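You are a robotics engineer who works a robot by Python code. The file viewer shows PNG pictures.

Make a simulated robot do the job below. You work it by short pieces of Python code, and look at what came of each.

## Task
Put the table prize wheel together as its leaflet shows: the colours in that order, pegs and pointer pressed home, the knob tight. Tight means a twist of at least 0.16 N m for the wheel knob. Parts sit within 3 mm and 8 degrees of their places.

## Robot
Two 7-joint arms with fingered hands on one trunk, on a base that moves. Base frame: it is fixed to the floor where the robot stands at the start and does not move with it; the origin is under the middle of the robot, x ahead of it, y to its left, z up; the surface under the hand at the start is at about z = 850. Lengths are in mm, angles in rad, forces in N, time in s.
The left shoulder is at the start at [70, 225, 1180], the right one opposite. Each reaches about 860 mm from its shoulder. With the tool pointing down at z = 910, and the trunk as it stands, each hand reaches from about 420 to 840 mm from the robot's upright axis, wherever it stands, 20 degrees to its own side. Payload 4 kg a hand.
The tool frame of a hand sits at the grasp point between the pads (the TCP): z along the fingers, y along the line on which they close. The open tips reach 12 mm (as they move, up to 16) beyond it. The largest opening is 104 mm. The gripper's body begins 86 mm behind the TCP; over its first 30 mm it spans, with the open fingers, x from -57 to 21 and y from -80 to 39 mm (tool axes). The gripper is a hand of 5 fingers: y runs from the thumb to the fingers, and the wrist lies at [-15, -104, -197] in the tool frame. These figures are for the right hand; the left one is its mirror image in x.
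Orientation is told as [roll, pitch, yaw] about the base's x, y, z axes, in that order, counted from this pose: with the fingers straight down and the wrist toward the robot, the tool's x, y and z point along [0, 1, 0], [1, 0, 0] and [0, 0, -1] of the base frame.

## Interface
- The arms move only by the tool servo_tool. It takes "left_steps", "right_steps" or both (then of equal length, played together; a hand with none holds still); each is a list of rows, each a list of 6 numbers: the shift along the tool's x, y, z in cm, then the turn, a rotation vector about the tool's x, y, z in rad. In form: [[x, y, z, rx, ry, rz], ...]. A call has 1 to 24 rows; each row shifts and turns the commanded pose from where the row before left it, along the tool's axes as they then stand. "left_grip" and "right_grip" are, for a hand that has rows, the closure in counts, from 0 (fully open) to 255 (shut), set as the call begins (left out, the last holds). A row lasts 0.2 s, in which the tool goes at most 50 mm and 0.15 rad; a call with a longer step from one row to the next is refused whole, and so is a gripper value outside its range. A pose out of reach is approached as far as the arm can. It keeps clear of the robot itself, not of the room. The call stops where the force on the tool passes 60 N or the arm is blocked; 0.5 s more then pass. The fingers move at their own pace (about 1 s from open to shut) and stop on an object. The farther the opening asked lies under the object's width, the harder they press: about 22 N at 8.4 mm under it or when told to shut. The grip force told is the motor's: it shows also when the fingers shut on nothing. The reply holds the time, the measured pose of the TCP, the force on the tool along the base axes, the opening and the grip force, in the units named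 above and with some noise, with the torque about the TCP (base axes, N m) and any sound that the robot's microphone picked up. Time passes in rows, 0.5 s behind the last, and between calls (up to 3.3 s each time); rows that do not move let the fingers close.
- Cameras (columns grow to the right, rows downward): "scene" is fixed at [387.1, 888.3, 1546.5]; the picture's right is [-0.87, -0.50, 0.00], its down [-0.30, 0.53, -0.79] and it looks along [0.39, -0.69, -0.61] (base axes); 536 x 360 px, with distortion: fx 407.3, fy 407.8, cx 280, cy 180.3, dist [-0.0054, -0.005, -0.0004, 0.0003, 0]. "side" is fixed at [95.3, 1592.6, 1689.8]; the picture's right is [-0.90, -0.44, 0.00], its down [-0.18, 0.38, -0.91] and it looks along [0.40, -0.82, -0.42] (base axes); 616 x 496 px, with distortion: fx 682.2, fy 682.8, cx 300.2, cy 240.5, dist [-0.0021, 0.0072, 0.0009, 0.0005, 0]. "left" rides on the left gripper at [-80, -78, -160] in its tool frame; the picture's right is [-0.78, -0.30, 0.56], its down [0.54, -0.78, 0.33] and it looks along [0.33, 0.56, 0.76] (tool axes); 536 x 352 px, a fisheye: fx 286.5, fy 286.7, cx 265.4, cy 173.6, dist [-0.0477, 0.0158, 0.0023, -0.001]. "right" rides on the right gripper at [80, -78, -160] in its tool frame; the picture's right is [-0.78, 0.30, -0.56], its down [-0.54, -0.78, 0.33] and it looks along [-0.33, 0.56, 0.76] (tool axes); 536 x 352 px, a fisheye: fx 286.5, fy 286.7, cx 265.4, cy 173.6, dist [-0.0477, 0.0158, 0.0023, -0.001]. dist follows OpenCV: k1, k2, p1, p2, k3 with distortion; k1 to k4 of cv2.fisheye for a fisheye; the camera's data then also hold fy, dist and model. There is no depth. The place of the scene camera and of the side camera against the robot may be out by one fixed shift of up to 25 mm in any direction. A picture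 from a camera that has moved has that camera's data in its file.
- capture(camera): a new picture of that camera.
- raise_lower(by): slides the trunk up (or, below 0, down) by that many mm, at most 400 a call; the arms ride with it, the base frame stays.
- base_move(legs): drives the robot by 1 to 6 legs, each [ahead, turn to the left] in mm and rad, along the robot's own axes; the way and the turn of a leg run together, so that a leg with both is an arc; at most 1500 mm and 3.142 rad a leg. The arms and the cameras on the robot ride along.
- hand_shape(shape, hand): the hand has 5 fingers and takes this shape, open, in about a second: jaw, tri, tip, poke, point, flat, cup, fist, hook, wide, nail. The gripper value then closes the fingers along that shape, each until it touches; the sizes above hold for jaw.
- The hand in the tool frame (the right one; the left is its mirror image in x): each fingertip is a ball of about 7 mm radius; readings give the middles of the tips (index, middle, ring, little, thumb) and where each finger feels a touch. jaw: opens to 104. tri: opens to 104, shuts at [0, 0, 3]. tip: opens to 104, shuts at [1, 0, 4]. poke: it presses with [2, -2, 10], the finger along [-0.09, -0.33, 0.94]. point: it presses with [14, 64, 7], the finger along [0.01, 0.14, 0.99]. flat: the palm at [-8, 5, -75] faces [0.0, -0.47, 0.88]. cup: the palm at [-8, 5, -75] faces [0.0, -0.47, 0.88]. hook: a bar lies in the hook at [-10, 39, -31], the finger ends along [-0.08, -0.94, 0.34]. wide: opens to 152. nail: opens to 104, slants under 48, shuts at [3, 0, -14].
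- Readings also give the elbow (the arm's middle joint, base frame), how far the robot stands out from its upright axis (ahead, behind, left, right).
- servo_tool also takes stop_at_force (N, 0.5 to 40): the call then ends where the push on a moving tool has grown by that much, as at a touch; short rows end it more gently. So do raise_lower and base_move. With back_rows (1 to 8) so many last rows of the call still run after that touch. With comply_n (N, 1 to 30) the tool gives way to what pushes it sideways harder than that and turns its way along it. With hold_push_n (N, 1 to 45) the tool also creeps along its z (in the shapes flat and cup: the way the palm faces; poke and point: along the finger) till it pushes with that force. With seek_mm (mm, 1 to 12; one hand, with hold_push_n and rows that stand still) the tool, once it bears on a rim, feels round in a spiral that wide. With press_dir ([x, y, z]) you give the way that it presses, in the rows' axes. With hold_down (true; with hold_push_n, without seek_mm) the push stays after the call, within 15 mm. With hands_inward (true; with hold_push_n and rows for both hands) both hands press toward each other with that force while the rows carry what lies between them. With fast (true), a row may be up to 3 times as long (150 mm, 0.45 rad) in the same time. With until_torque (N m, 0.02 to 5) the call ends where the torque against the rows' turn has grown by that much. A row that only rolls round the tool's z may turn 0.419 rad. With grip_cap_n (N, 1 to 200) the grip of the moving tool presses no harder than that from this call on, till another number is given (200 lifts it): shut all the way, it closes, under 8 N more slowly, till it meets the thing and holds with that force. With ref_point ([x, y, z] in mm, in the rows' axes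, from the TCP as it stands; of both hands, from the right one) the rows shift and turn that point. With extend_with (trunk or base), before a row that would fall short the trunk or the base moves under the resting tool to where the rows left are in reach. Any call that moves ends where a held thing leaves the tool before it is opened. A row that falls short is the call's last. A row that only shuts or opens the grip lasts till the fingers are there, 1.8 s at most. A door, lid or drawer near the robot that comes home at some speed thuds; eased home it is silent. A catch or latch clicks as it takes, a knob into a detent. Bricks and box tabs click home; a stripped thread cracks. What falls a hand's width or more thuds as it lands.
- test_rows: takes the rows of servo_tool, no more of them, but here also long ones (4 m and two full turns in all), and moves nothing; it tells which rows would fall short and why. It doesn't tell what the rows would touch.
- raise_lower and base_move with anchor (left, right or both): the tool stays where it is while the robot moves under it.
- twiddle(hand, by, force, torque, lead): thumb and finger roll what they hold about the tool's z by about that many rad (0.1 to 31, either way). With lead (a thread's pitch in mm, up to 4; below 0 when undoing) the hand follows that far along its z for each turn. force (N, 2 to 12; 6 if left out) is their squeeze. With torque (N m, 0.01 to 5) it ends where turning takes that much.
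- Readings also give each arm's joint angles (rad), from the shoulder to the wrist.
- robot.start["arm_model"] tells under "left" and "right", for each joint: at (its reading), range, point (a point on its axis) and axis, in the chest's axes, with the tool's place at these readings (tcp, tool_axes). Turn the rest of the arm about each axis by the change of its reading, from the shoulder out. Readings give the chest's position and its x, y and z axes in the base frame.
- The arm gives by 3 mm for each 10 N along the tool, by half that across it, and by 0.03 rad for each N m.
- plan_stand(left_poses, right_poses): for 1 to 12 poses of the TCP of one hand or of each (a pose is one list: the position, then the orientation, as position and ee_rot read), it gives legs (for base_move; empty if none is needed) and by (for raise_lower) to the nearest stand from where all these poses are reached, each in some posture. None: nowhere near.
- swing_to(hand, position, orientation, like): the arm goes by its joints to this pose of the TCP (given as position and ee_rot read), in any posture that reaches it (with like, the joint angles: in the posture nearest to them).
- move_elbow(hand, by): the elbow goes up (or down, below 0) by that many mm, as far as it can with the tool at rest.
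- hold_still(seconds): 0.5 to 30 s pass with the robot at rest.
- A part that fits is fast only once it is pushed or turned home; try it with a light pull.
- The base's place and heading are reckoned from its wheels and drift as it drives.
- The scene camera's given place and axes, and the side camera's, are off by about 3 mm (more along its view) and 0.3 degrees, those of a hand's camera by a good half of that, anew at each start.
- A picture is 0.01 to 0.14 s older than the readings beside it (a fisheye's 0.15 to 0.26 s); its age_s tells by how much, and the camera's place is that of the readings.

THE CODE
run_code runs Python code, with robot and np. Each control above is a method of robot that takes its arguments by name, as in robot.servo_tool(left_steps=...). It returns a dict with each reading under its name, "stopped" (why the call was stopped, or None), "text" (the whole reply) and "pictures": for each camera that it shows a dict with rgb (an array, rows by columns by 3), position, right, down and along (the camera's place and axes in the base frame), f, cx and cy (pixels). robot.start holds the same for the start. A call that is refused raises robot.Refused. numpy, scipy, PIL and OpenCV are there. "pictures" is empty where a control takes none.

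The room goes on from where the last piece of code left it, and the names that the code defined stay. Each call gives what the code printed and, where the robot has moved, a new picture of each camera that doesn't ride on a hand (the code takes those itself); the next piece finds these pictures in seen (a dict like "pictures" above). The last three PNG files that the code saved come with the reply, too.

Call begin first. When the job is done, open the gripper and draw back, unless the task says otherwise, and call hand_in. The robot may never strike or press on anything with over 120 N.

Request:
begin()

```text
The code runs in /workdir/runs/start0.
clock: 0.0
left_position: [459.7, 224.9, 1134.2]
left_ee_rot: [0.0, 0.001, -0.001]
left_wrist_force: [-0.4, 0.3, 0.5]
left_wrist_torque: [0.01, -0.04, 0.0]
left_grip_width: 103.4
left_grip_force: 0.0
left_shape: jaw
left_fingertips: [[-5.6, 57.6, 2.8], [10.5, 59.5, 4.0], [27.9, 59.7, 0.1], [43.4, 57.2, -19.4], [-0.2, -58.9, 1.9]]
left_joint angles: [1.344, 0.916, -0.719, 2.213, 1.22, -1.923, 1.012]
left_elbow: [279.3, 480.5, 1147.6]
right_position: [571.4, -196.1, 1099.9]
right_ee_rot: [-0.001, -0.001, 0.0]
right_wrist_force: [-0.7, 0.7, -0.3]
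right_wrist_torque: [0.0, 0.0, 0.01]
right_grip_width: 103.7
right_grip_force: 0.1
right_shape: jaw
right_fingertips: [[5.8, 57.8, 3.2], [-10.9, 59.2, 4.1], [-27.5, 58.9, -0.6], [-43.3, 57.1, -17.9], [0.0, -59.1, 2.6]]
right_joint angles: [1.321, 0.716, -0.855, 1.868, -2.173, 1.766, -2.292]
right_elbow: [324.2, -430.2, 1128.3]
trunk travel left (down, up): [-675.0, 265.0]
robot x, y, heading: [-2.4, -3.2, -0.003]
stands out: [646.0, 270.0, 557.0, 510.0]
chest position: [0.4, -0.6, 1180.5]
chest axes: [[1.0, 0.0, -0.0002], [0.0, 1.0, 0.0], [0.0002, 0.0, 1.0]]
at 0 s; pictures: scene, side
```

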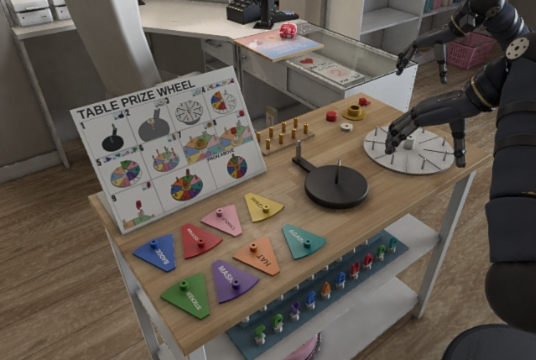

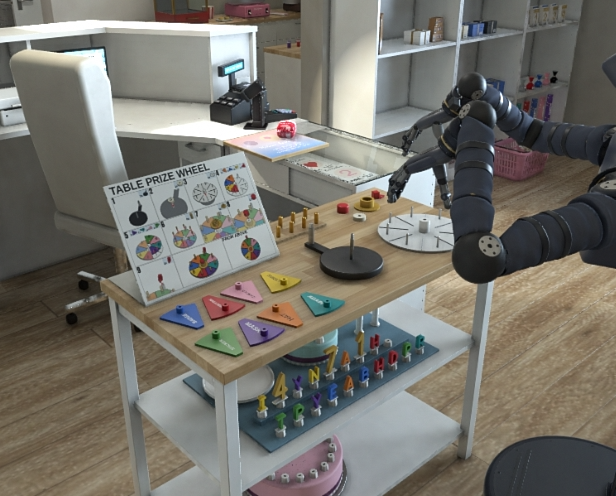

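```python
import numpy as np, cv2
from PIL import Image
print(robot.start.keys())
print(robot.start['arm_model'])
for c in ['left','right']:
    r=robot.capture(camera=c)
    p=r['pictures'][c]
    print({k:v for k,v in p.items() if k!='rgb'})
    Image.fromarray(p['rgb']).resize((1072,704),Image.LANCZOS).save(f'{c}.png')
p=robot.start['pictures']['scene']
print({k:v for k,v in p.items() if k!='rgb'})
Image.fromarray(p['rgb']).resize((1608,1080),Image.LANCZOS).save('scene.png')
```

```text
dict_keys(['stopped', 'text', 'clock', 'left_position', 'left_ee_rot', 'left_wrist_force', 'left_wrist_torque', 'left_grip_width', 'left_grip_force', 'left_shape', 'left_fingertips', 'left_joint angles', 'left_elbow', 'right_position', 'right_ee_rot', 'right_wrist_force', 'right_wrist_torque', 'right_grip_width', 'right_grip_force', 'right_shape', 'right_fingertips', 'right_joint angles', 'right_elbow', 'trunk travel left (down, up)', 'robot x, y, heading', 'stands out', 'chest position', 'chest axes', 'pictures', 'arm_model'])
{'left': {'at': [1.34373, 0.91665, -0.71873, 2.2129, 1.21929, -1.9237, 1.01299], 'range': [[-1.15192, 2.96706], [-0.40143, 2.56563], [-2.56563, 2.56563], [0.03491, 2.51327], [-2.86234, 2.86234], [-2.00713, 2.00713], [-3.00197, 3.00197]], 'point': [[69.8, 155.0, 0.1], [69.8, 225.0, 0.1], [128.5, 303.5, -13.5], [279.0, 478.8, -32.8], [315.3, 407.8, 29.5], [355.0, 239.9, 150.7], [388.1, 239.9, 106.8]], 'axis': [[0.0, -1.0, 0.0], [0.225, 0.0, 0.9744], [-0.5929, -0.7935, 0.1369], [0.4338, -0.458, -0.7759], [-0.1883, 0.7961, -0.5751], [-0.6779, -0.5291, -0.5104], [-0.6018, 0.0005, 0.7987]], 'slides': [False, False, False, False, False, False, False], 'tcp': [459.4, 224.9, -46.6], 'tool_axes': [[0.0005, 1.0, -0.0002], [1.0, -0.0005, -0.0001], [-0.0001, -0.0002, -1.0]]},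 'right': {'at': [1.32156, 0.71628, -0.85573, 1.86803, -2.17293, 1.7668, -2.29179], 'range': [[-1.15192, 2.96706], [-0.40143, 2.56563], [-2.56563, 2.56563], [0.03491, 2.51327], [-2.86234, 2.86234], [-2.00713, 2.00713], [-3.00197, 3.00197]], 'point': [[69.8, -155.0, 0.1], [69.8, -225.0, 0.1], [142.2, -290.0, -18.3], [323.9, -430.3, -51.0], [381.3, -366.4, 2.5], [465.5, -211.1, 117.5], [498.6, -211.1, 73.5]], 'axis': [[0.0, -1.0, 0.0], [-0.2465, 0.0, -0.9691], [0.731, -0.6565, -0.1859], [-0.2311, -0.4946, 0.8378], [0.3998, 0.7368, 0.5452], [-0.6001, 0.66, -0.4519], [0.6018, 0.0003, -0.7987]], 'slides': [False, False, False, False, False, False, False], 'tcp': [569.9, -196.0, -79.8], 'tool_axes': [[-0.0003, 1.0, 0.0002], [1.0, 0.0003, -0.0001], [-0.0001, 0.0002, -1.0]]}}
{'position': array([ 382.6,  144.7, 1291.7]), 'right': array([-0.2968, -0.7757, -0.557 ]), 'down': array([-0.7767,  0.5354, -0.3318]), 'along': array([ 0.5556,  0.334 , -0.7614]), 'f': 286.5, 'cx': 265.4, 'cy': 173.6, 'fy': 286.7, 'dist': array([-0.0477,  0.0158,  0.0023, -0.001 ]), 'model': 'fisheye', 'age_s': 0.184}
{'position': array([ 493.2, -114.6, 1260.8]), 'right': array([ 0.2956, -0.7767,  0.5561]), 'down': array([-0.7775, -0.5339, -0.3324]), 'along': array([ 0.555 , -0.3342, -0.7617]), 'f': 286.5, 'cx': 265.4, 'cy': 173.6, 'fy': 286.7, 'dist': array([-0.0477,  0.0158,  0.0023, -0.001 ]), 'model': 'fisheye', 'age_s': 0.216}
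{'position': array([ 387.1,  888.3, 1546.5]), 'right': array([-0.8675, -0.4975,  0.    ]), 'down': array([-0.3035,  0.5292, -0.7923]), 'along': array([ 0.3942, -0.6873, -0.6101]), 'f': 407.3, 'cx': 280.0, 'cy': 180.3, 'fy': 407.8, 'dist': array([-0.0054, -0.005 , -0.0004,  0.0003,  0.    ]), 'model': 'radial', 'age_s': 0.044}
at 0 s; pictures: left.png, right.png, scene.png
```

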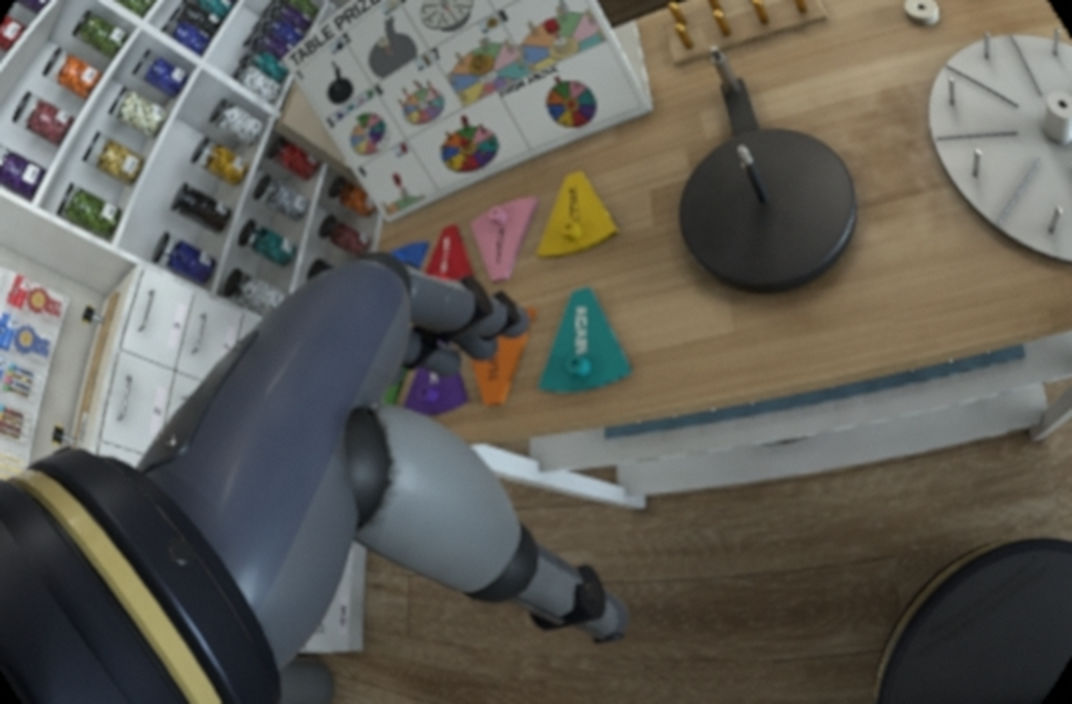

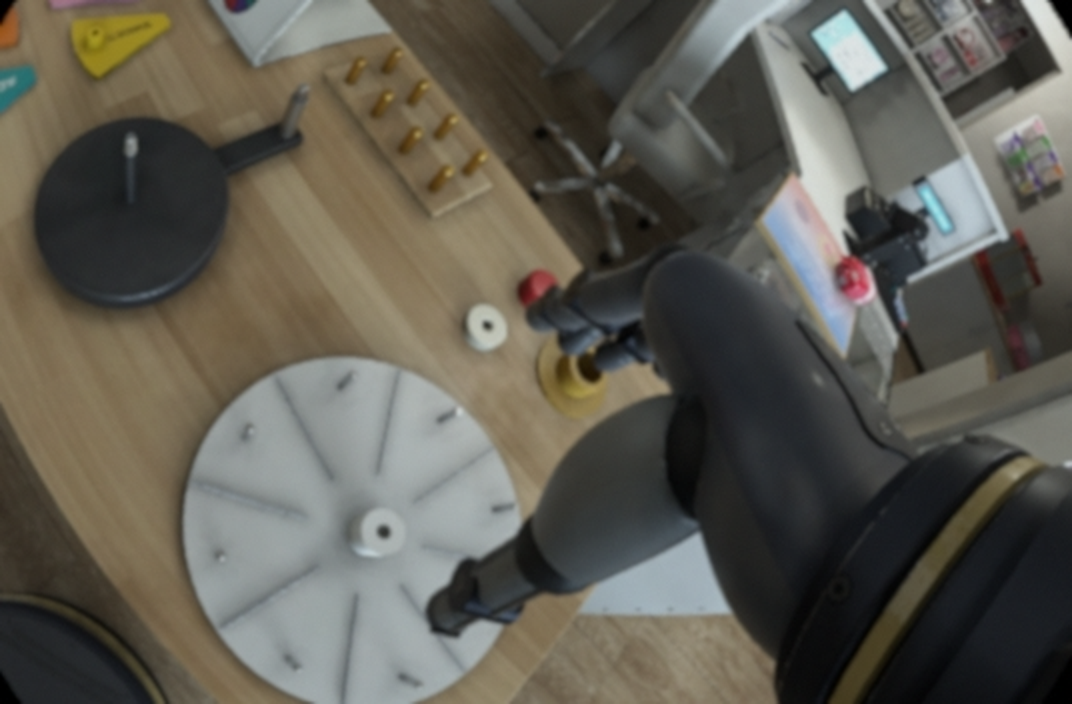

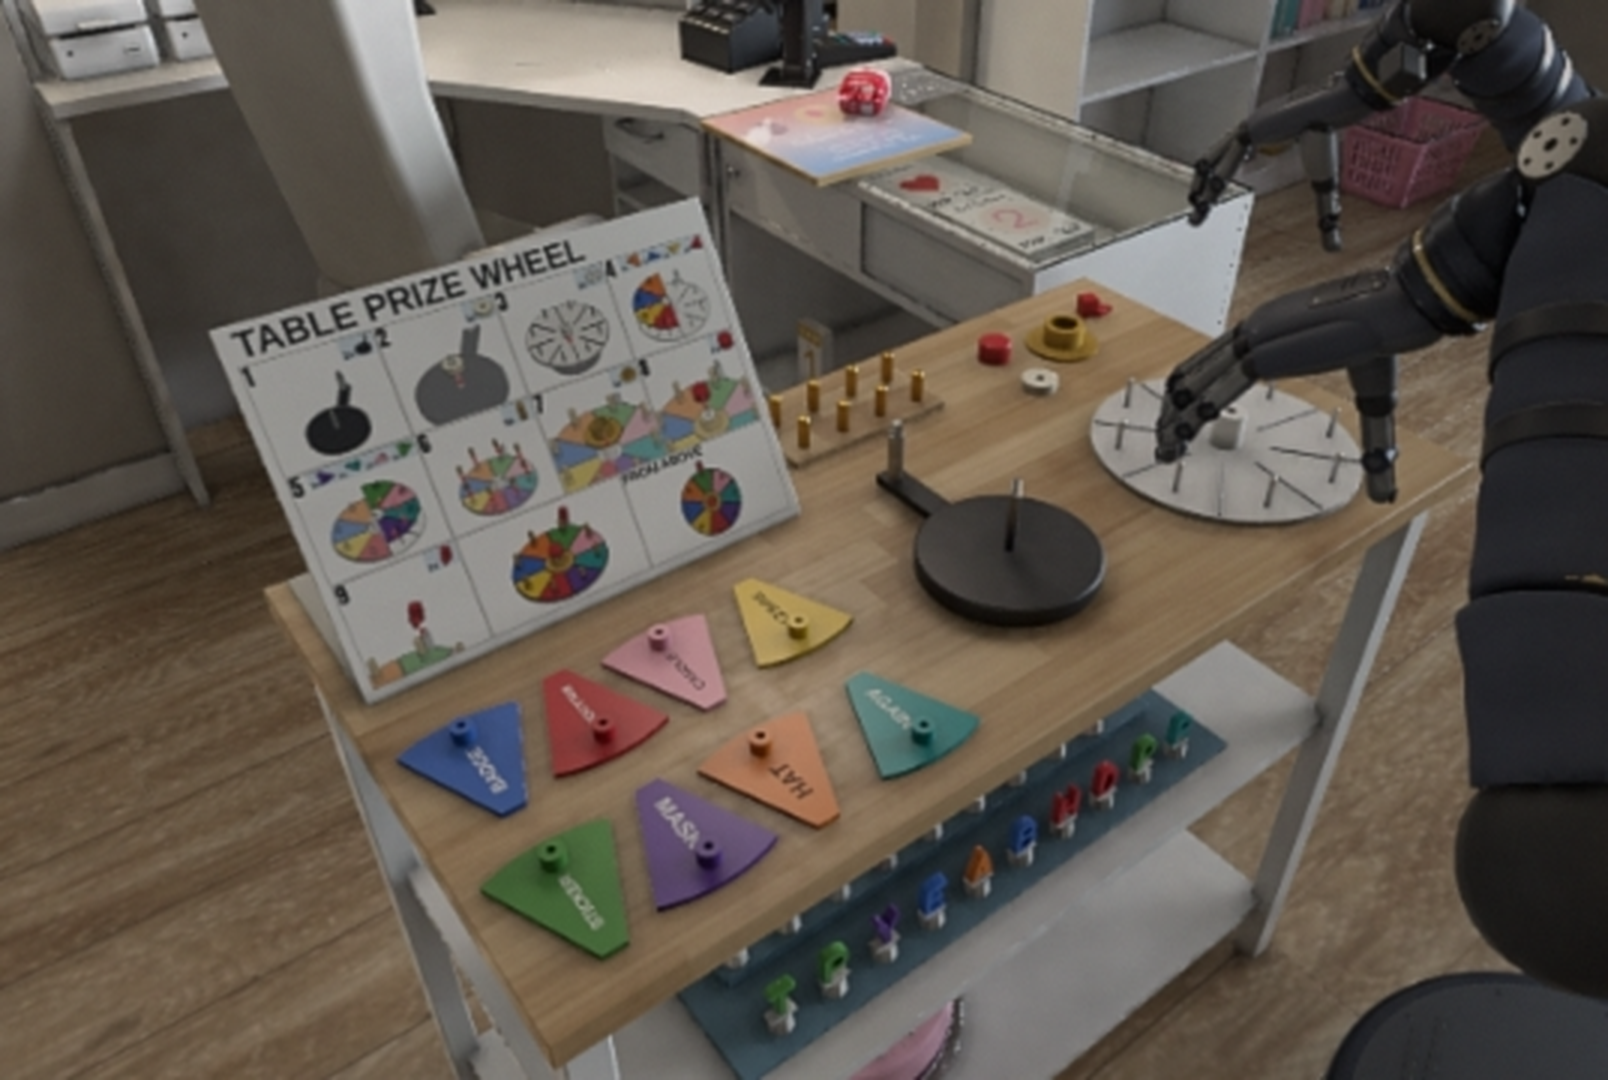

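```python
from scipy.spatial.transform import Rotation as Rot
R0=np.array([[0,1,0],[1,0,0],[0,0,-1.]]).T
def RM(e): return Rot.from_euler('xyz',e).as_matrix()@R0
def EE(R): return Rot.from_matrix(R@R0.T).as_euler('xyz')
def camR(p): return np.array([p['right'],p['down'],p['along']],float).T
def proj(p,X):
    X=np.asarray(X,float); sh=X.shape[:-1]
    Xc=(X.reshape(-1,3)-np.asarray(p['position']))@camR(p)
    d=np.asarray(p['dist']); fx=p['f']; fy=p.get('fy',fx)
    if p.get('model')=='fisheye':
        r=np.hypot(Xc[:,0],Xc[:,1]); th=np.arctan2(r,Xc[:,2])
        td=th*(1+d[0]*th**2+d[1]*th**4+d[2]*th**6+d[3]*th**8)
        s=td/np.maximum(r,1e-9); u=fx*Xc[:,0]*s+p['cx']; v=fy*Xc[:,1]*s+p['cy']
        u=np.where(th>1.5,-1e4,u)
    else:
        x=Xc[:,0]/Xc[:,2]; y=Xc[:,1]/Xc[:,2]; r2=x*x+y*y
        k=1+d[0]*r2+d[1]*r2**2+d[4]*r2**3
        u=fx*(x*k+2*d[2]*x*y+d[3]*(r2+2*x*x))+p['cx']; v=fy*(y*k+d[2]*(r2+2*y*y)+2*d[3]*x*y)+p['cy']
    return np.stack([u,v],-1).reshape(*sh,2)
def ray(p,uv):
    d=np.asarray(p['dist'],float); K=np.array([[p['f'],0,p['cx']],[0,p.get('fy',p['f']),p['cy']],[0,0,1]])
    if p.get('model')=='fisheye':
        x=(uv[0]-K[0,2])/K[0,0]; y=(uv[1]-K[1,2])/K[1,1]; td=np.hypot(x,y); th=td
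        for i in range(20): th=td/(1+d[0]*th**2+d[1]*th**4+d[2]*th**6+d[3]*th**8)
        v=np.array([x/max(td,1e-9)*np.sin(th),y/max(td,1e-9)*np.sin(th),np.cos(th)])
    else:
        n=cv2.undistortPoints(np.array([[uv]],float),K,d)[0,0]; v=np.array([n[0],n[1],1]); v/=np.linalg.norm(v)
    return camR(p)@v
def onz(p,uv,z):
    r=ray(p,uv); o=np.asarray(p['position'],float); return o+r*(z-o[2])/r[2]
def tri(obs):
    A=np.zeros((3,3)); b=np.zeros(3)
    for p,uv in obs:
        r=ray(p,uv); M=np.eye(3)-np.outer(r,r); A+=M; b+=M@np.asarray(p['position'])
    X=np.linalg.solve(A,b)
    return X,[np.round(proj(p,X)-np.asarray(uv),1) for p,uv in obs]
def ortho(p,x0,x1,y0,y1,z,s=2,grid=20,name=None):
    # picture up=+x, left=+y
    xs=np.arange(x1,x0,-1/s); ys=np.arange(y1,y0,-1/s)
    Y,X=np.meshgrid(ys,xs); P=np.stack([X,Y,np.full_like(X,z)],-1)
    uv=proj(p,P).astype(np.float32)
    im=cv2.remap(np.ascontiguousarray(p['rgb']),uv[...,0],uv[...,1],cv2.INTER_CUBIC)
    if grid:
        for x in np.arange(np.ceil(x0/grid)*grid,x1,grid):
            r=int(round((x1-x)*s)); cv2.line(im,(0,r),(8,r),(255,255,0),1); cv2.putText(im,str(int(x)),(10,r+4),0,0.38,(255,255,0),1)
            for y in np.arange(np.ceil(y0/grid)*grid,y1,grid):
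                c=int(round((y1-y)*s)); cv2.drawMarker(im,(c,r),(0,255,255),cv2.MARKER_CROSS,4,1)
        for y in np.arange(np.ceil(y0/grid)*grid,y1,grid):
            c=int(round((y1-y)*s)); cv2.line(im,(c,0),(c,8),(255,255,0),1); cv2.putText(im,str(int(y)),(c-12,20),0,0.38,(255,255,0),1)
    if name: Image.fromarray(im).save(name)
    return im
def cap(c): return robot.capture(camera=c)['pictures'][c]
def save(p,name,k=2,box=None):
    im=Image.fromarray(p['rgb'])
    if box: im=im.crop(box)
    im.resize((int(im.width*k),int(im.height*k)),Image.BICUBIC).save(name)
S0=robot.start['pictures']; L0=cap('left'); Rr0=cap('right')
ortho(S0['scene'],350,950,-450,600,850,1.3,50,'o1.png')
ortho(L0,350,950,-450,600,850,1.3,50,'o2.png')
ortho(Rr0,350,950,-450,600,850,1.3,50,'o3.png');
```

```text
at 0 s; pictures: o1.png, o2.png, o3.png
```

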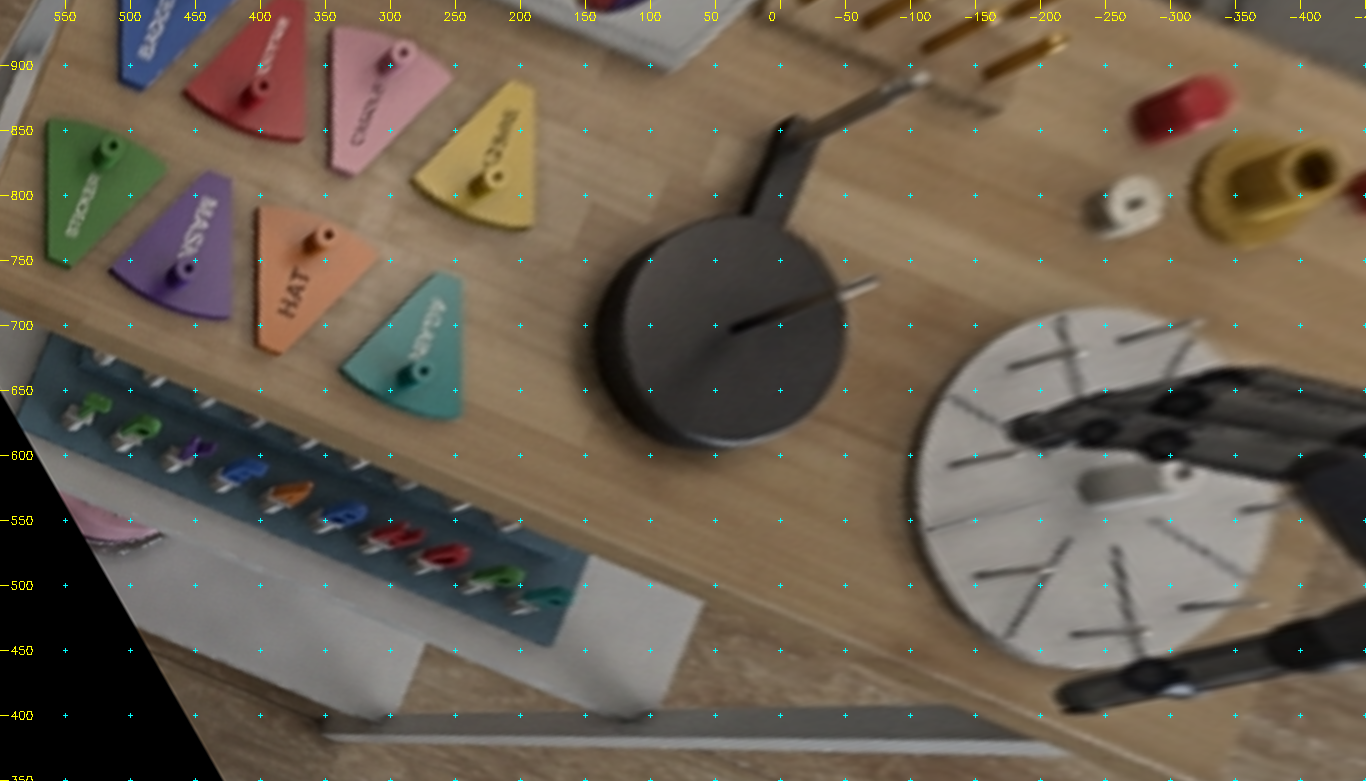

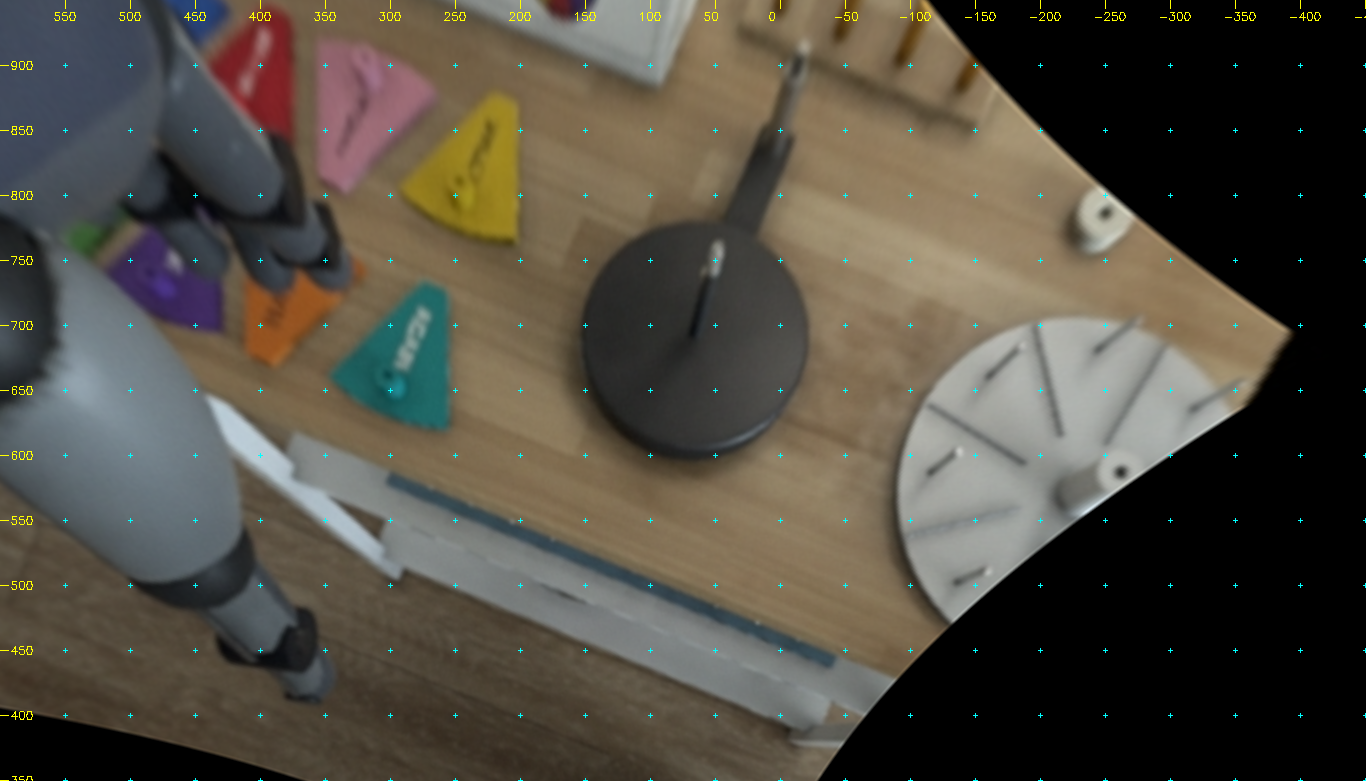

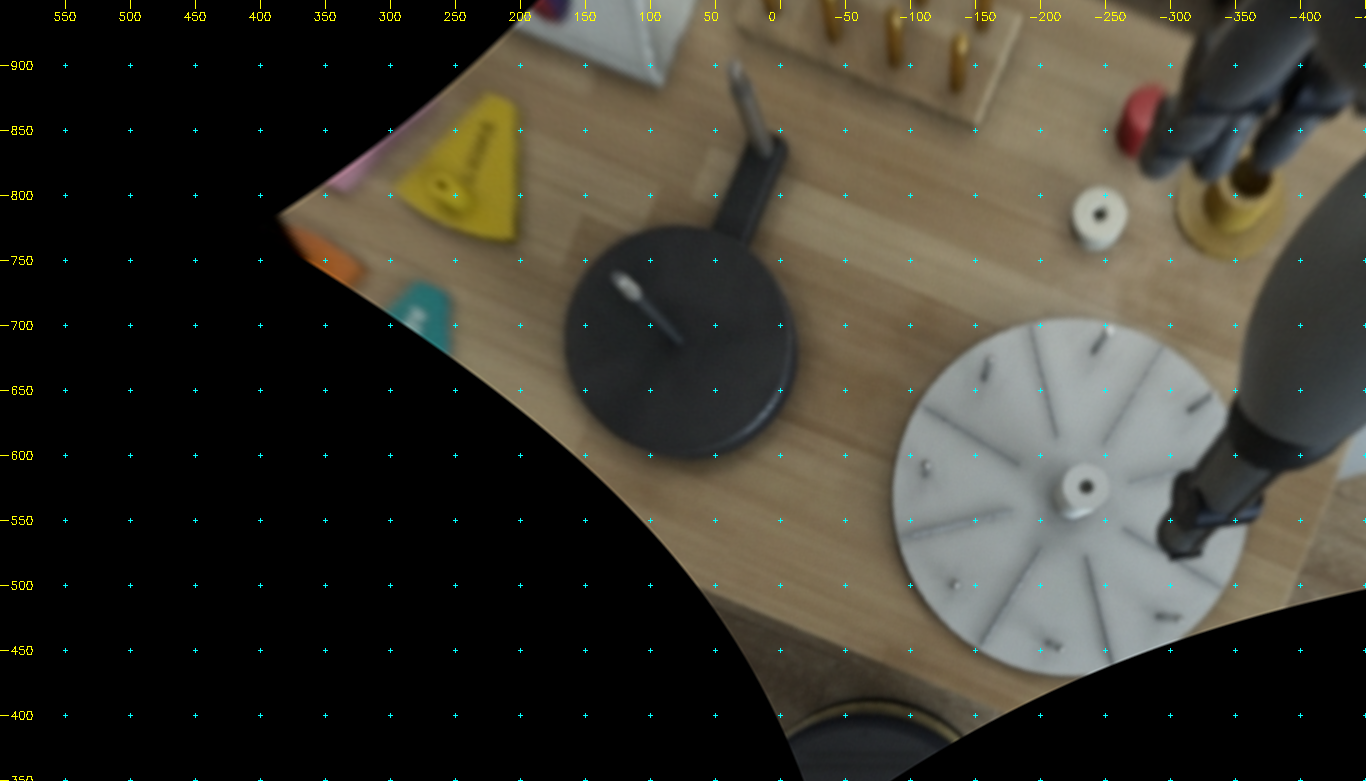

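```python
ST={'r':robot.start}
def upd(r):
    ST['r']=r; return r
def pose(h):
    r=ST['r']; return np.array(r[h+'_position'],float), RM(r[h+'_ee_rot'])
def brief(h,r=None):
    r=r or ST['r']
    print(h,'t',r['clock'],'p',r[h+'_position'],'e',r[h+'_ee_rot'],'F',r[h+'_wrist_force'],'T',r[h+'_wrist_torque'],'w',r[h+'_grip_width'],'g',r[h+'_grip_force'],'stop',r['stopped'])
def mkrows(p0,Ra,p1,Rb,step=40,rstep=0.13,nmin=1):
    rv=Rot.from_matrix(Ra.T@Rb).as_rotvec(); d=np.asarray(p1,float)-p0
    n=int(max(nmin,np.ceil(np.linalg.norm(d)/step),np.ceil(np.linalg.norm(rv)/rstep)))
    rows=[]; R=Ra.copy(); dR=Rot.from_rotvec(rv/n).as_matrix()
    for i in range(n):
        rows.append([float(v) for v in list(R.T@d/n/10)+list(rv/n)]); R=R@dR
    return rows
def servo(h,rows,grip=None,**kw):
    a={h+'_steps':rows}
    if grip is not None: a[h+'_grip']=int(grip)
    return upd(robot.servo_tool(**a,**kw))
def goto(h,p=None,R=None,step=40,rstep=0.13,grip=None,quiet=False,**kw):
    p0,Ra=pose(h)
    if p is None: p=p0
    if R is None: R=Ra
    R=np.asarray(R,float)
    if R.shape==(3,): R=RM(R)
    rows=mkrows(p0,Ra,p,R,step,rstep)
    for i in range(0,len(rows),24):
        r=servo(h,rows[i:i+24],grip,**kw)
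        if r['stopped']: break
    if not quiet or r['stopped']: brief(h)
    return r
def test(h,p,R):
    p0,Ra=pose(h); R=np.asarray(R,float)
    if R.shape==(3,): R=RM(R)
    rows=mkrows(p0,Ra,p,R,60,0.25)
    r=robot.test_rows(**{h+'_steps':rows}); return r['text']
r=upd(robot.base_move(legs=[[0,0.99],[306,0],[0,-1.374]]))
print(r['text'])
```

```text
clock: 8.0
left_position: [679.6, 278.4, 1132.3]
left_ee_rot: [0.0, 0.0, -0.415]
left_wrist_force: [0.3, -0.8, -1.1]
left_wrist_torque: [0.02, 0.02, -0.02]
left_grip_width: 103.4
left_grip_force: 0.2
left_shape: jaw
left_fingertips: [[-5.6, 57.6, 2.8], [10.5, 59.5, 4.0], [27.9, 59.7, 0.1], [43.4, 57.2, -19.4], [-0.2, -58.9, 1.9]]
left_joint angles: [1.342, 0.916, -0.719, 2.213, 1.218, -1.923, 1.014]
left_elbow: [616.8, 582.2, 1146.5]
right_position: [611.9, -150.8, 1100.6]
right_ee_rot: [-0.001, -0.001, -0.415]
right_wrist_force: [0.1, -0.7, 0.5]
right_wrist_torque: [-0.03, 0.05, -0.01]
right_grip_width: 103.7
right_grip_force: 0.0
right_shape: jaw
right_fingertips: [[5.8, 57.8, 3.2], [-10.9, 59.2, 4.1], [-27.5, 58.9, -0.6], [-43.3, 57.1, -17.9], [0.0, -59.1, 2.6]]
right_joint angles: [1.323, 0.717, -0.857, 1.868, -2.171, 1.766, -2.292]
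right_elbow: [292.0, -266.5, 1128.4]
trunk travel left (down, up): [-675.0, 265.0]
robot x, y, heading: [169.3, 254.9, -0.415]
stands out: [646.0, 270.0, 557.0, 510.0]
chest position: [169.4, 257.6, 1179.6]
chest axes: [[0.9152, -0.4031, -0.0002], [0.4031, 0.9152, -0.0003], [0.0003, 0.0002, 1.0]]
at 8 s; pictures: scene, side
```

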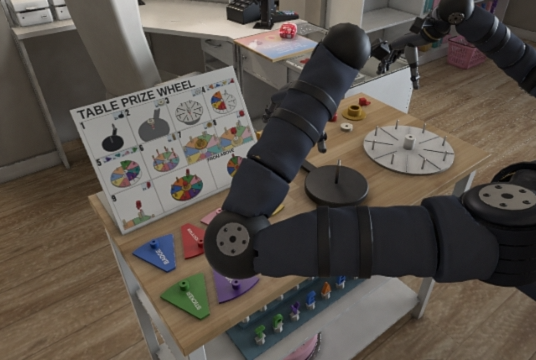

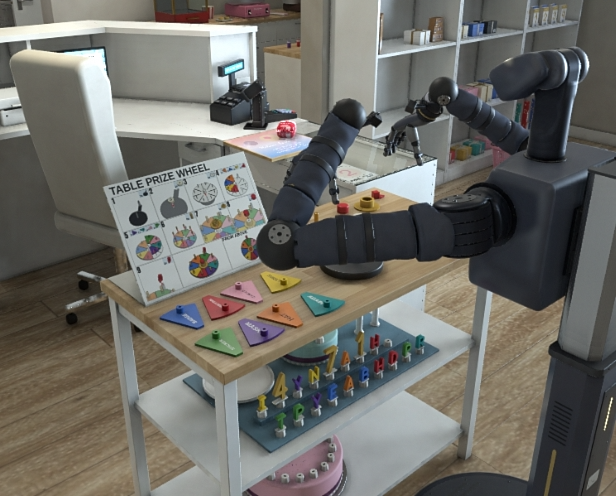

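```python
L1=cap('left'); R1=cap('right'); save(L1,'a.png'); save(R1,'b.png')
sc=S0['scene']; sd=S0['side']
for n,a,b in [('TL',(210/3,330/3),(104,187)),('TR',(698/3,197/3),(244,151)),('BR',(800/3,512/3),(280,266)),('BL',(368/3,700/3),(144,308))]:
    print(n,tri([(sc,a),(sd,b)]))
print(tri([(sc,(800/3,512/3)),(L0,(326,52.5))]),tri([(sc,(368/3,700/3)),(L0,(193.5,109))]),tri([(sc,(70,110)),(L0,(142,29))]))
```

```text
TL (array([1181.72337548,  424.8495986 , 1124.7442161 ]), [array([0.3, 0.6]), array([-0.3, -0.5])])
TR (array([1014.19922488,   48.95153826, 1128.9019012 ]), [array([-0.4, -0.1]), array([0.3, 0.1])])
BR (array([946.02372098,  -9.99107352, 768.46983123]), [array([1.6, 0.8]), array([-1.7, -0.8])])
BL (array([1061.18064469,  471.62569497,  848.11533515]), [array([0.4, 0.3]), array([-0.4, -0.3])])
(array([889.19503895,  88.55349955, 852.71217748]), [array([0.2, 0.6]), array([-0.3, -0.7])]) (array([1049.83129566,  478.93987422,  856.8144476 ]), [array([0.6, 1.3]), array([-0.5, -1.1])]) (array([1188.57179788,  422.04951452, 1115.13435846]), [array([0.7, 3.2]), array([-1.1, -2. ])])
at 8 s; pictures: a.png, b.png
```

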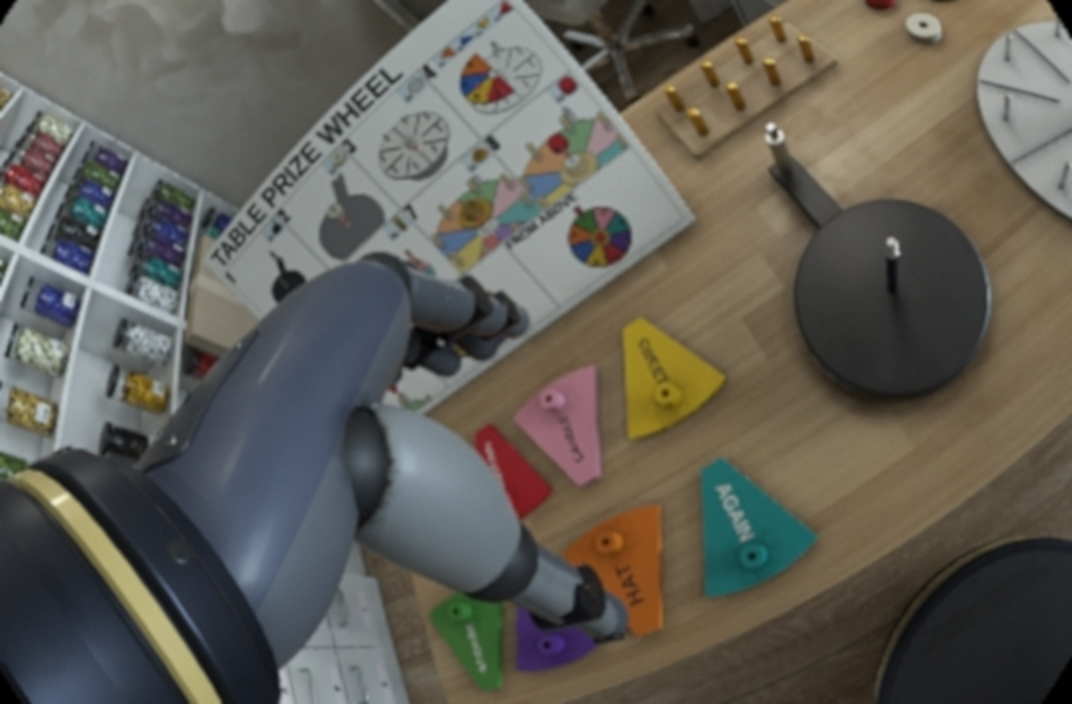

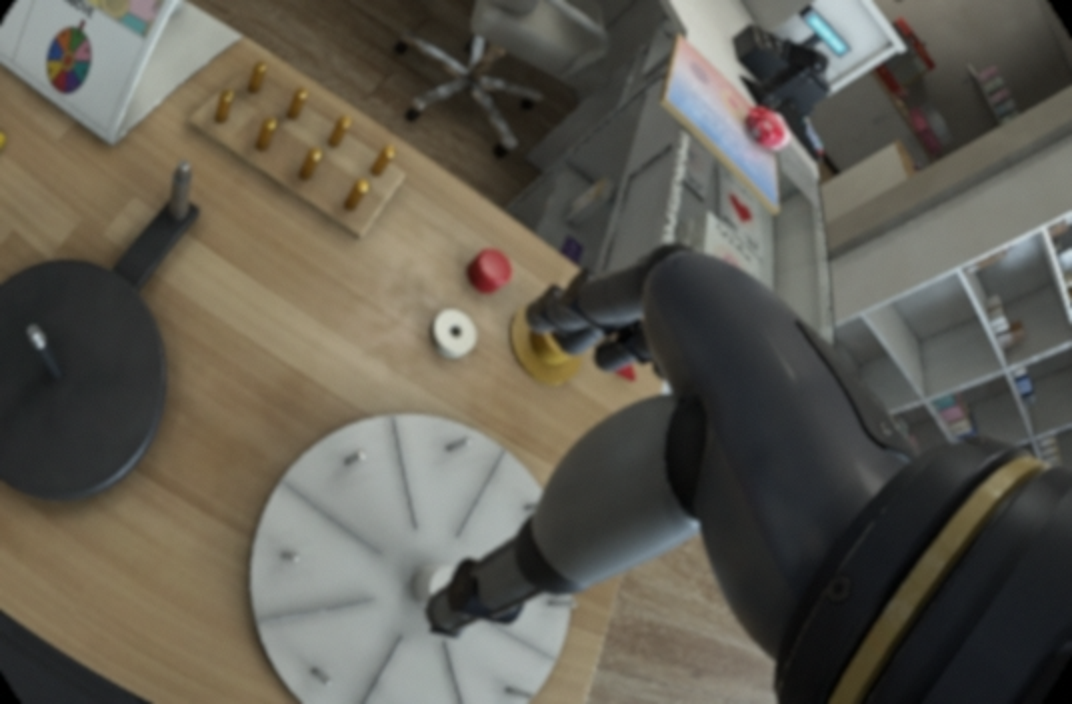

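```python
def camtool(h,p):
    t,R=pose(h); return R.T@(np.asarray(p['position'])-t), R.T@camR(p)
CT={'left':camtool('left',L1),'right':camtool('right',R1)}
print(CT)
def lookpos(h,R,target,uv,dist):
    R=np.asarray(R,float)
    if R.shape==(3,): R=RM(R)
    c,Rc=CT[h]; fake=dict(L1); M=R@Rc
    fake.update(right=M[:,0],down=M[:,1],along=M[:,2],position=np.zeros(3))
    return np.asarray(target)-dist*ray(fake,uv)-R@c
LB=np.array([1050,479,855.]); RB=np.array([889,88,853.]); LT=np.array([1182,425,1122.])
ex=(RB-LB)/np.linalg.norm(RB-LB); ey=LT-LB; ey-=ex*(ey@ex); ey/=np.linalg.norm(ey); nl=np.cross(ex,ey); print(ex,ey,nl)
def leaf(p,name,a0=-10,a1=435,b0=-10,b1=315,s=3):
    A,B=np.meshgrid(np.arange(a0,a1,1/s),np.arange(b1,b0,-1/s))
    P=LB+A[...,None]*ex+B[...,None]*ey
    uv=proj(p,P).astype(np.float32)
    im=cv2.remap(np.ascontiguousarray(p['rgb']),uv[...,0],uv[...,1],cv2.INTER_CUBIC)
    Image.fromarray(im).save(name); return im
e=[0,-0.3,-0.55]
for a,b in [(320,200),(320,80),(110,200),(110,80)]:
    T=LB+a*ex+b*ey
    p=lookpos('left',e,T,(320,90),260)
    tips=[p+RM(e)@np.array(t) for t in ST['r']['left_fingertips']]
    print(p.round(),[round((t-LB)@nl) for t in tips],min(t[2] for t in tips),test('left',p,e))
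```

```text
{'left': (array([ -80.48624833,  -75.78135543, -159.9       ]), array([[-0.77678367,  0.53450873,  0.33325459],
       [-0.29625594, -0.77695974,  0.55548687],
       [ 0.5558    ,  0.3328    ,  0.7618    ]])), 'right': (array([  78.68771105,  -77.08790608, -159.75593531]), array([[-0.7769635 , -0.53443663, -0.33290023],
       [ 0.29619069, -0.77683136,  0.55570261],
       [-0.5555274 ,  0.33315794,  0.76178936]]))}
[-0.38074555 -0.92466776 -0.00472976] [ 0.43407831 -0.18324984  0.88204054] [-0.81646117  0.33377992  0.47114978]
[ 964.  268. 1026.] [40, 35, 35, 49, 120] 1007.2472794752445 every row is in reach
left fingertips at the last pose, as now bent (base frame): [[1009.0, 233.0, 1041.0], [1019.0, 247.0, 1041.0], [1028.0, 261.0, 1045.0], [1028.0, 278.0, 1062.0], [917.0, 296.0, 1008.0]]
[912. 290. 921.] [40, 35, 35, 49, 120] 901.4024145792641 every row is in reach
left fingertips at the last pose, as now bent (base frame): [[957.0, 255.0, 935.0], [967.0, 269.0, 935.0], [975.0, 283.0, 939.0], [976.0, 300.0, 956.0], [864.0, 319.0, 902.0]]
[1044.  462. 1027.] [40, 35, 35, 49, 120] 1008.2405287267931 every row is in reach
left fingertips at the last pose, as now bent (base frame): [[1089.0, 427.0, 1042.0], [1099.0, 441.0, 1042.0], [1108.0, 455.0, 1046.0], [1108.0, 472.0, 1063.0], [997.0, 490.0, 1009.0]]
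[992. 484. 922.] [40, 35, 35, 49, 120] 902.395663830813 every row is in reach
left fingertips at the last pose, as now bent (base frame): [[1037.0, 449.0, 936.0], [1047.0, 462.0, 936.0], [1056.0, 477.0, 940.0], [1056.0, 494.0, 957.0], [945.0, 512.0, 903.0]]
at 8 s; pictures: scene, side
```

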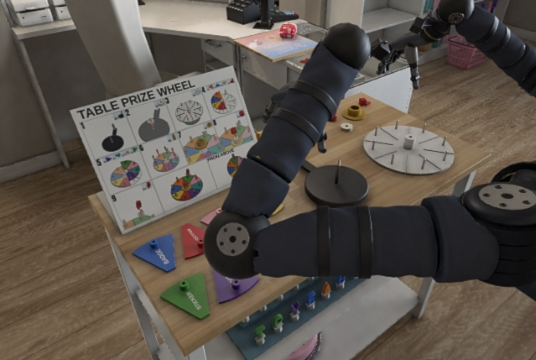

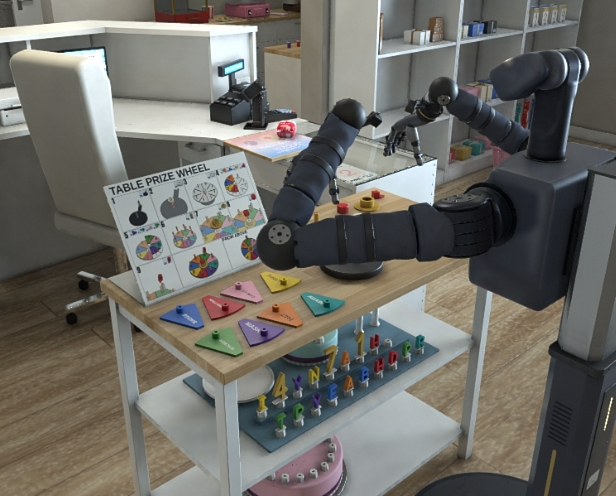

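```python
import time; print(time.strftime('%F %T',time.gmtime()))
def cap(c):
    r=upd(robot.capture(camera=c)); return r['pictures'][c]
e=[0,-0.3,-0.55]
LP=[]
for i,(a,b) in enumerate([(320,200),(320,100)]):
    T=LB+a*ex+b*ey
    p=lookpos('left',e,T,(320,90),275)
    goto('left',p,e)
    q=cap('left'); LP.append(q); leaf(q,f'l{i}.png'); print(camtool('left',q)[0])
save(q,'a.png')
```

```text
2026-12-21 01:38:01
left t 10.7 p [952.4, 272.8, 1032.4] e [0.0, -0.298, -0.549] F [-0.4, -0.5, -0.1] T [0.01, 0.01, -0.02] w 103.8 g 0.0 stop None
Traceback (most recent call last):
  File "code6", line 11, in <module>
    q=cap('left'); LP.append(q); leaf(q,f'l{i}.png'); print(camtool('left',q)[0])
                                                            ~~~~~~~^^^^^^^^^^
  File "code5", line 3, in camtool
    t,R=pose(h); return R.T@(np.asarray(p['position'])-t), R.T@camR(p)
        ~~~~^^^
  File "code3", line 6, in pose
    r=ST['r']; return np.array(r[h+'_position'],float), RM(r[h+'_ee_rot'])
                               ~^^^^^^^^^^^^^^^
KeyError: 'left_position'
at 11 s; pictures: scene, side, l0.png
```

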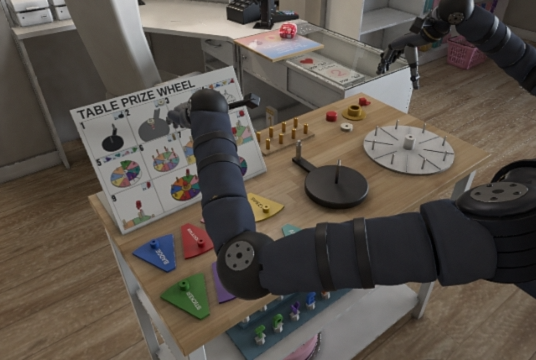

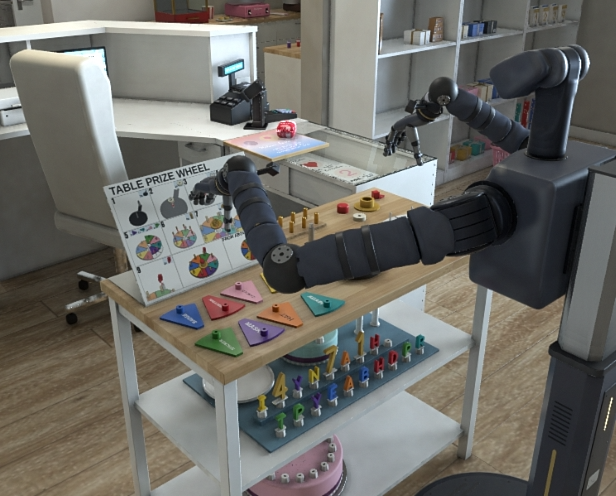

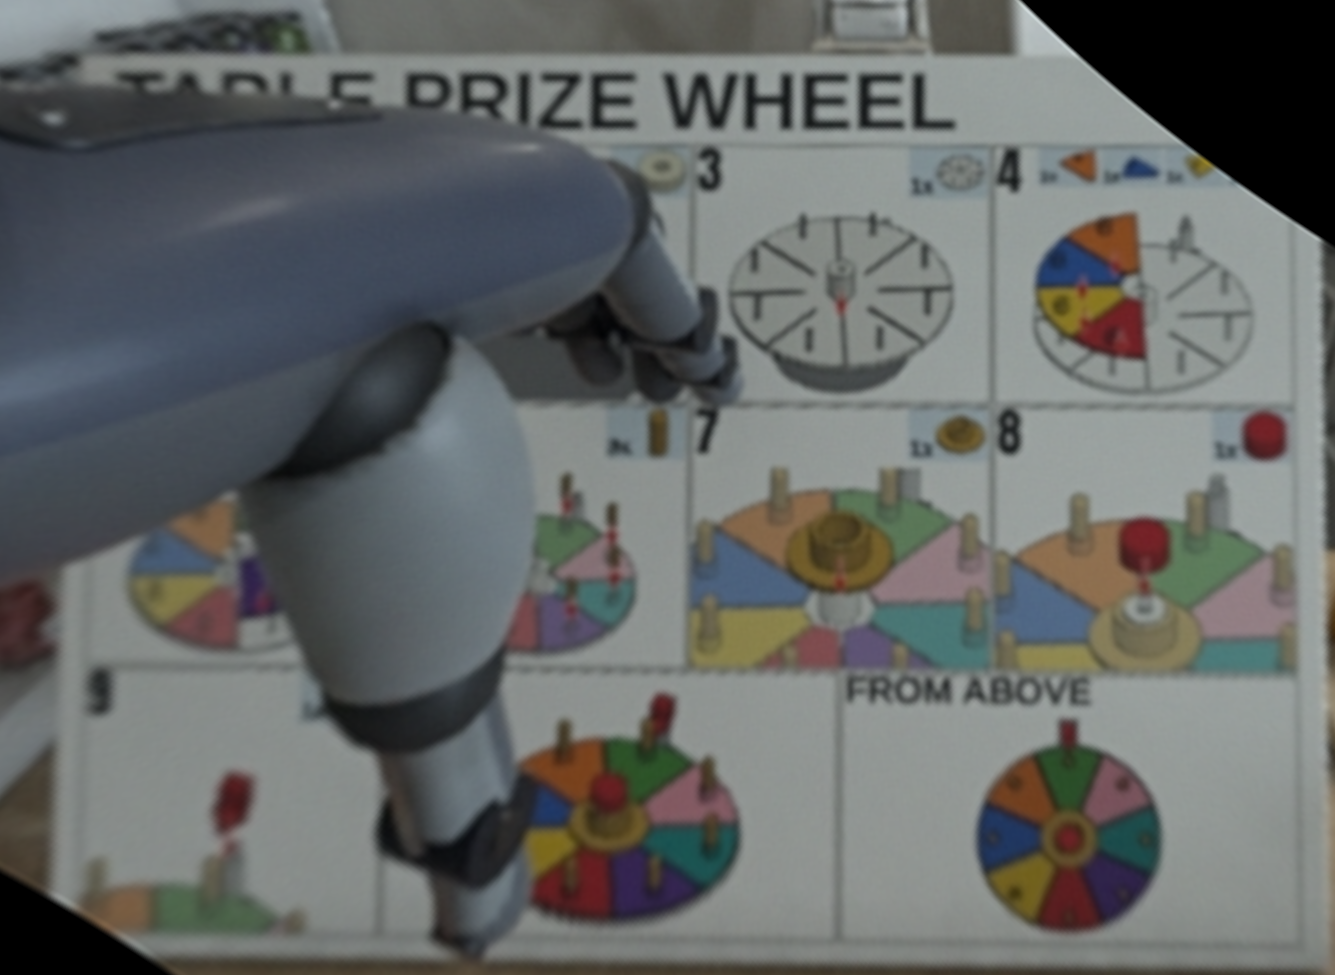

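```python
def cap(c): return robot.capture(camera=c)['pictures'][c]
def still(s=0.5): return upd(robot.hold_still(seconds=s))
r=still(); print(r['text'])
e=[0,-0.3,-0.55]
for i,(a,b) in enumerate([(90,210),(90,110)]):
    T=LB+a*ex+b*ey
    p=lookpos('left',e,T,(320,90),275)
    goto('left',p,e)
    q=cap('left'); LP.append(q); leaf(q,f'l{i}.png'); print(camtool('left',q)[0])
```

```text
clock: 11.2
left_position: [952.5, 272.8, 1032.3]
left_ee_rot: [0.0, -0.298, -0.549]
left_wrist_force: [-0.3, -0.8, -0.4]
left_mean force: [0.06, 0.05, -0.03]
left_wrist_torque: [0.0, 0.01, 0.0]
left_grip_width: 103.8
left_grip_force: 0.1
left_shape: jaw
left_fingertips: [[-5.6, 57.6, 2.8], [10.5, 59.5, 4.0], [27.9, 59.7, 0.1], [43.4, 57.2, -19.4], [-0.2, -58.9, 1.9]]
left_joint angles: [1.103, 0.859, -0.803, 1.443, 0.944, -1.0, 0.302]
left_elbow: [613.0, 573.4, 1095.2]
right_position: [612.2, -150.6, 1100.6]
right_ee_rot: [0.0, -0.001, -0.413]
right_wrist_force: [0.5, 0.0, -0.1]
right_mean force: [0.33, 0.13, 0.31]
right_wrist_torque: [0.02, -0.02, 0.0]
right_grip_width: 103.7
right_grip_force: 0.1
right_shape: jaw
right_fingertips: [[5.8, 57.8, 3.2], [-10.9, 59.2, 4.1], [-27.5, 58.9, -0.6], [-43.3, 57.1, -17.9], [0.0, -59.1, 2.6]]
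right_joint angles: [1.314, 0.721, -0.859, 1.873, -2.176, 1.759, -2.29]
right_elbow: [290.2, -265.1, 1132.2]
trunk travel left (down, up): [-675.0, 265.0]
robot x, y, heading: [169.4, 254.9, -0.414]
stands out: [783.0, 270.0, 542.0, 511.0]
chest position: [168.2, 257.0, 1183.9]
chest axes: [[0.9155, -0.4023, -0.0001], [0.4023, 0.9155, 0.0], [0.0002, 0.0, 1.0]]
left t 13.0 p [1045.5, 487.4, 1046.3] e [-0.001, -0.303, -0.552] F [-0.6, 0.6, -0.2] T [0.02, 0.0, 0.01] w 103.8 g 0.0 stop None
[ -81.19418112  -76.93389927 -159.65130784]
left t 14.1 p [1000.6, 503.3, 953.8] e [0.0, -0.306, -0.552] F [1.2, 0.6, -0.1] T [0.02, 0.02, 0.01] w 103.8 g 0.1 stop None
[ -80.79149748  -74.95588117 -158.96474393]
at 14 s; pictures: scene, side, l0.png, l1.png
```

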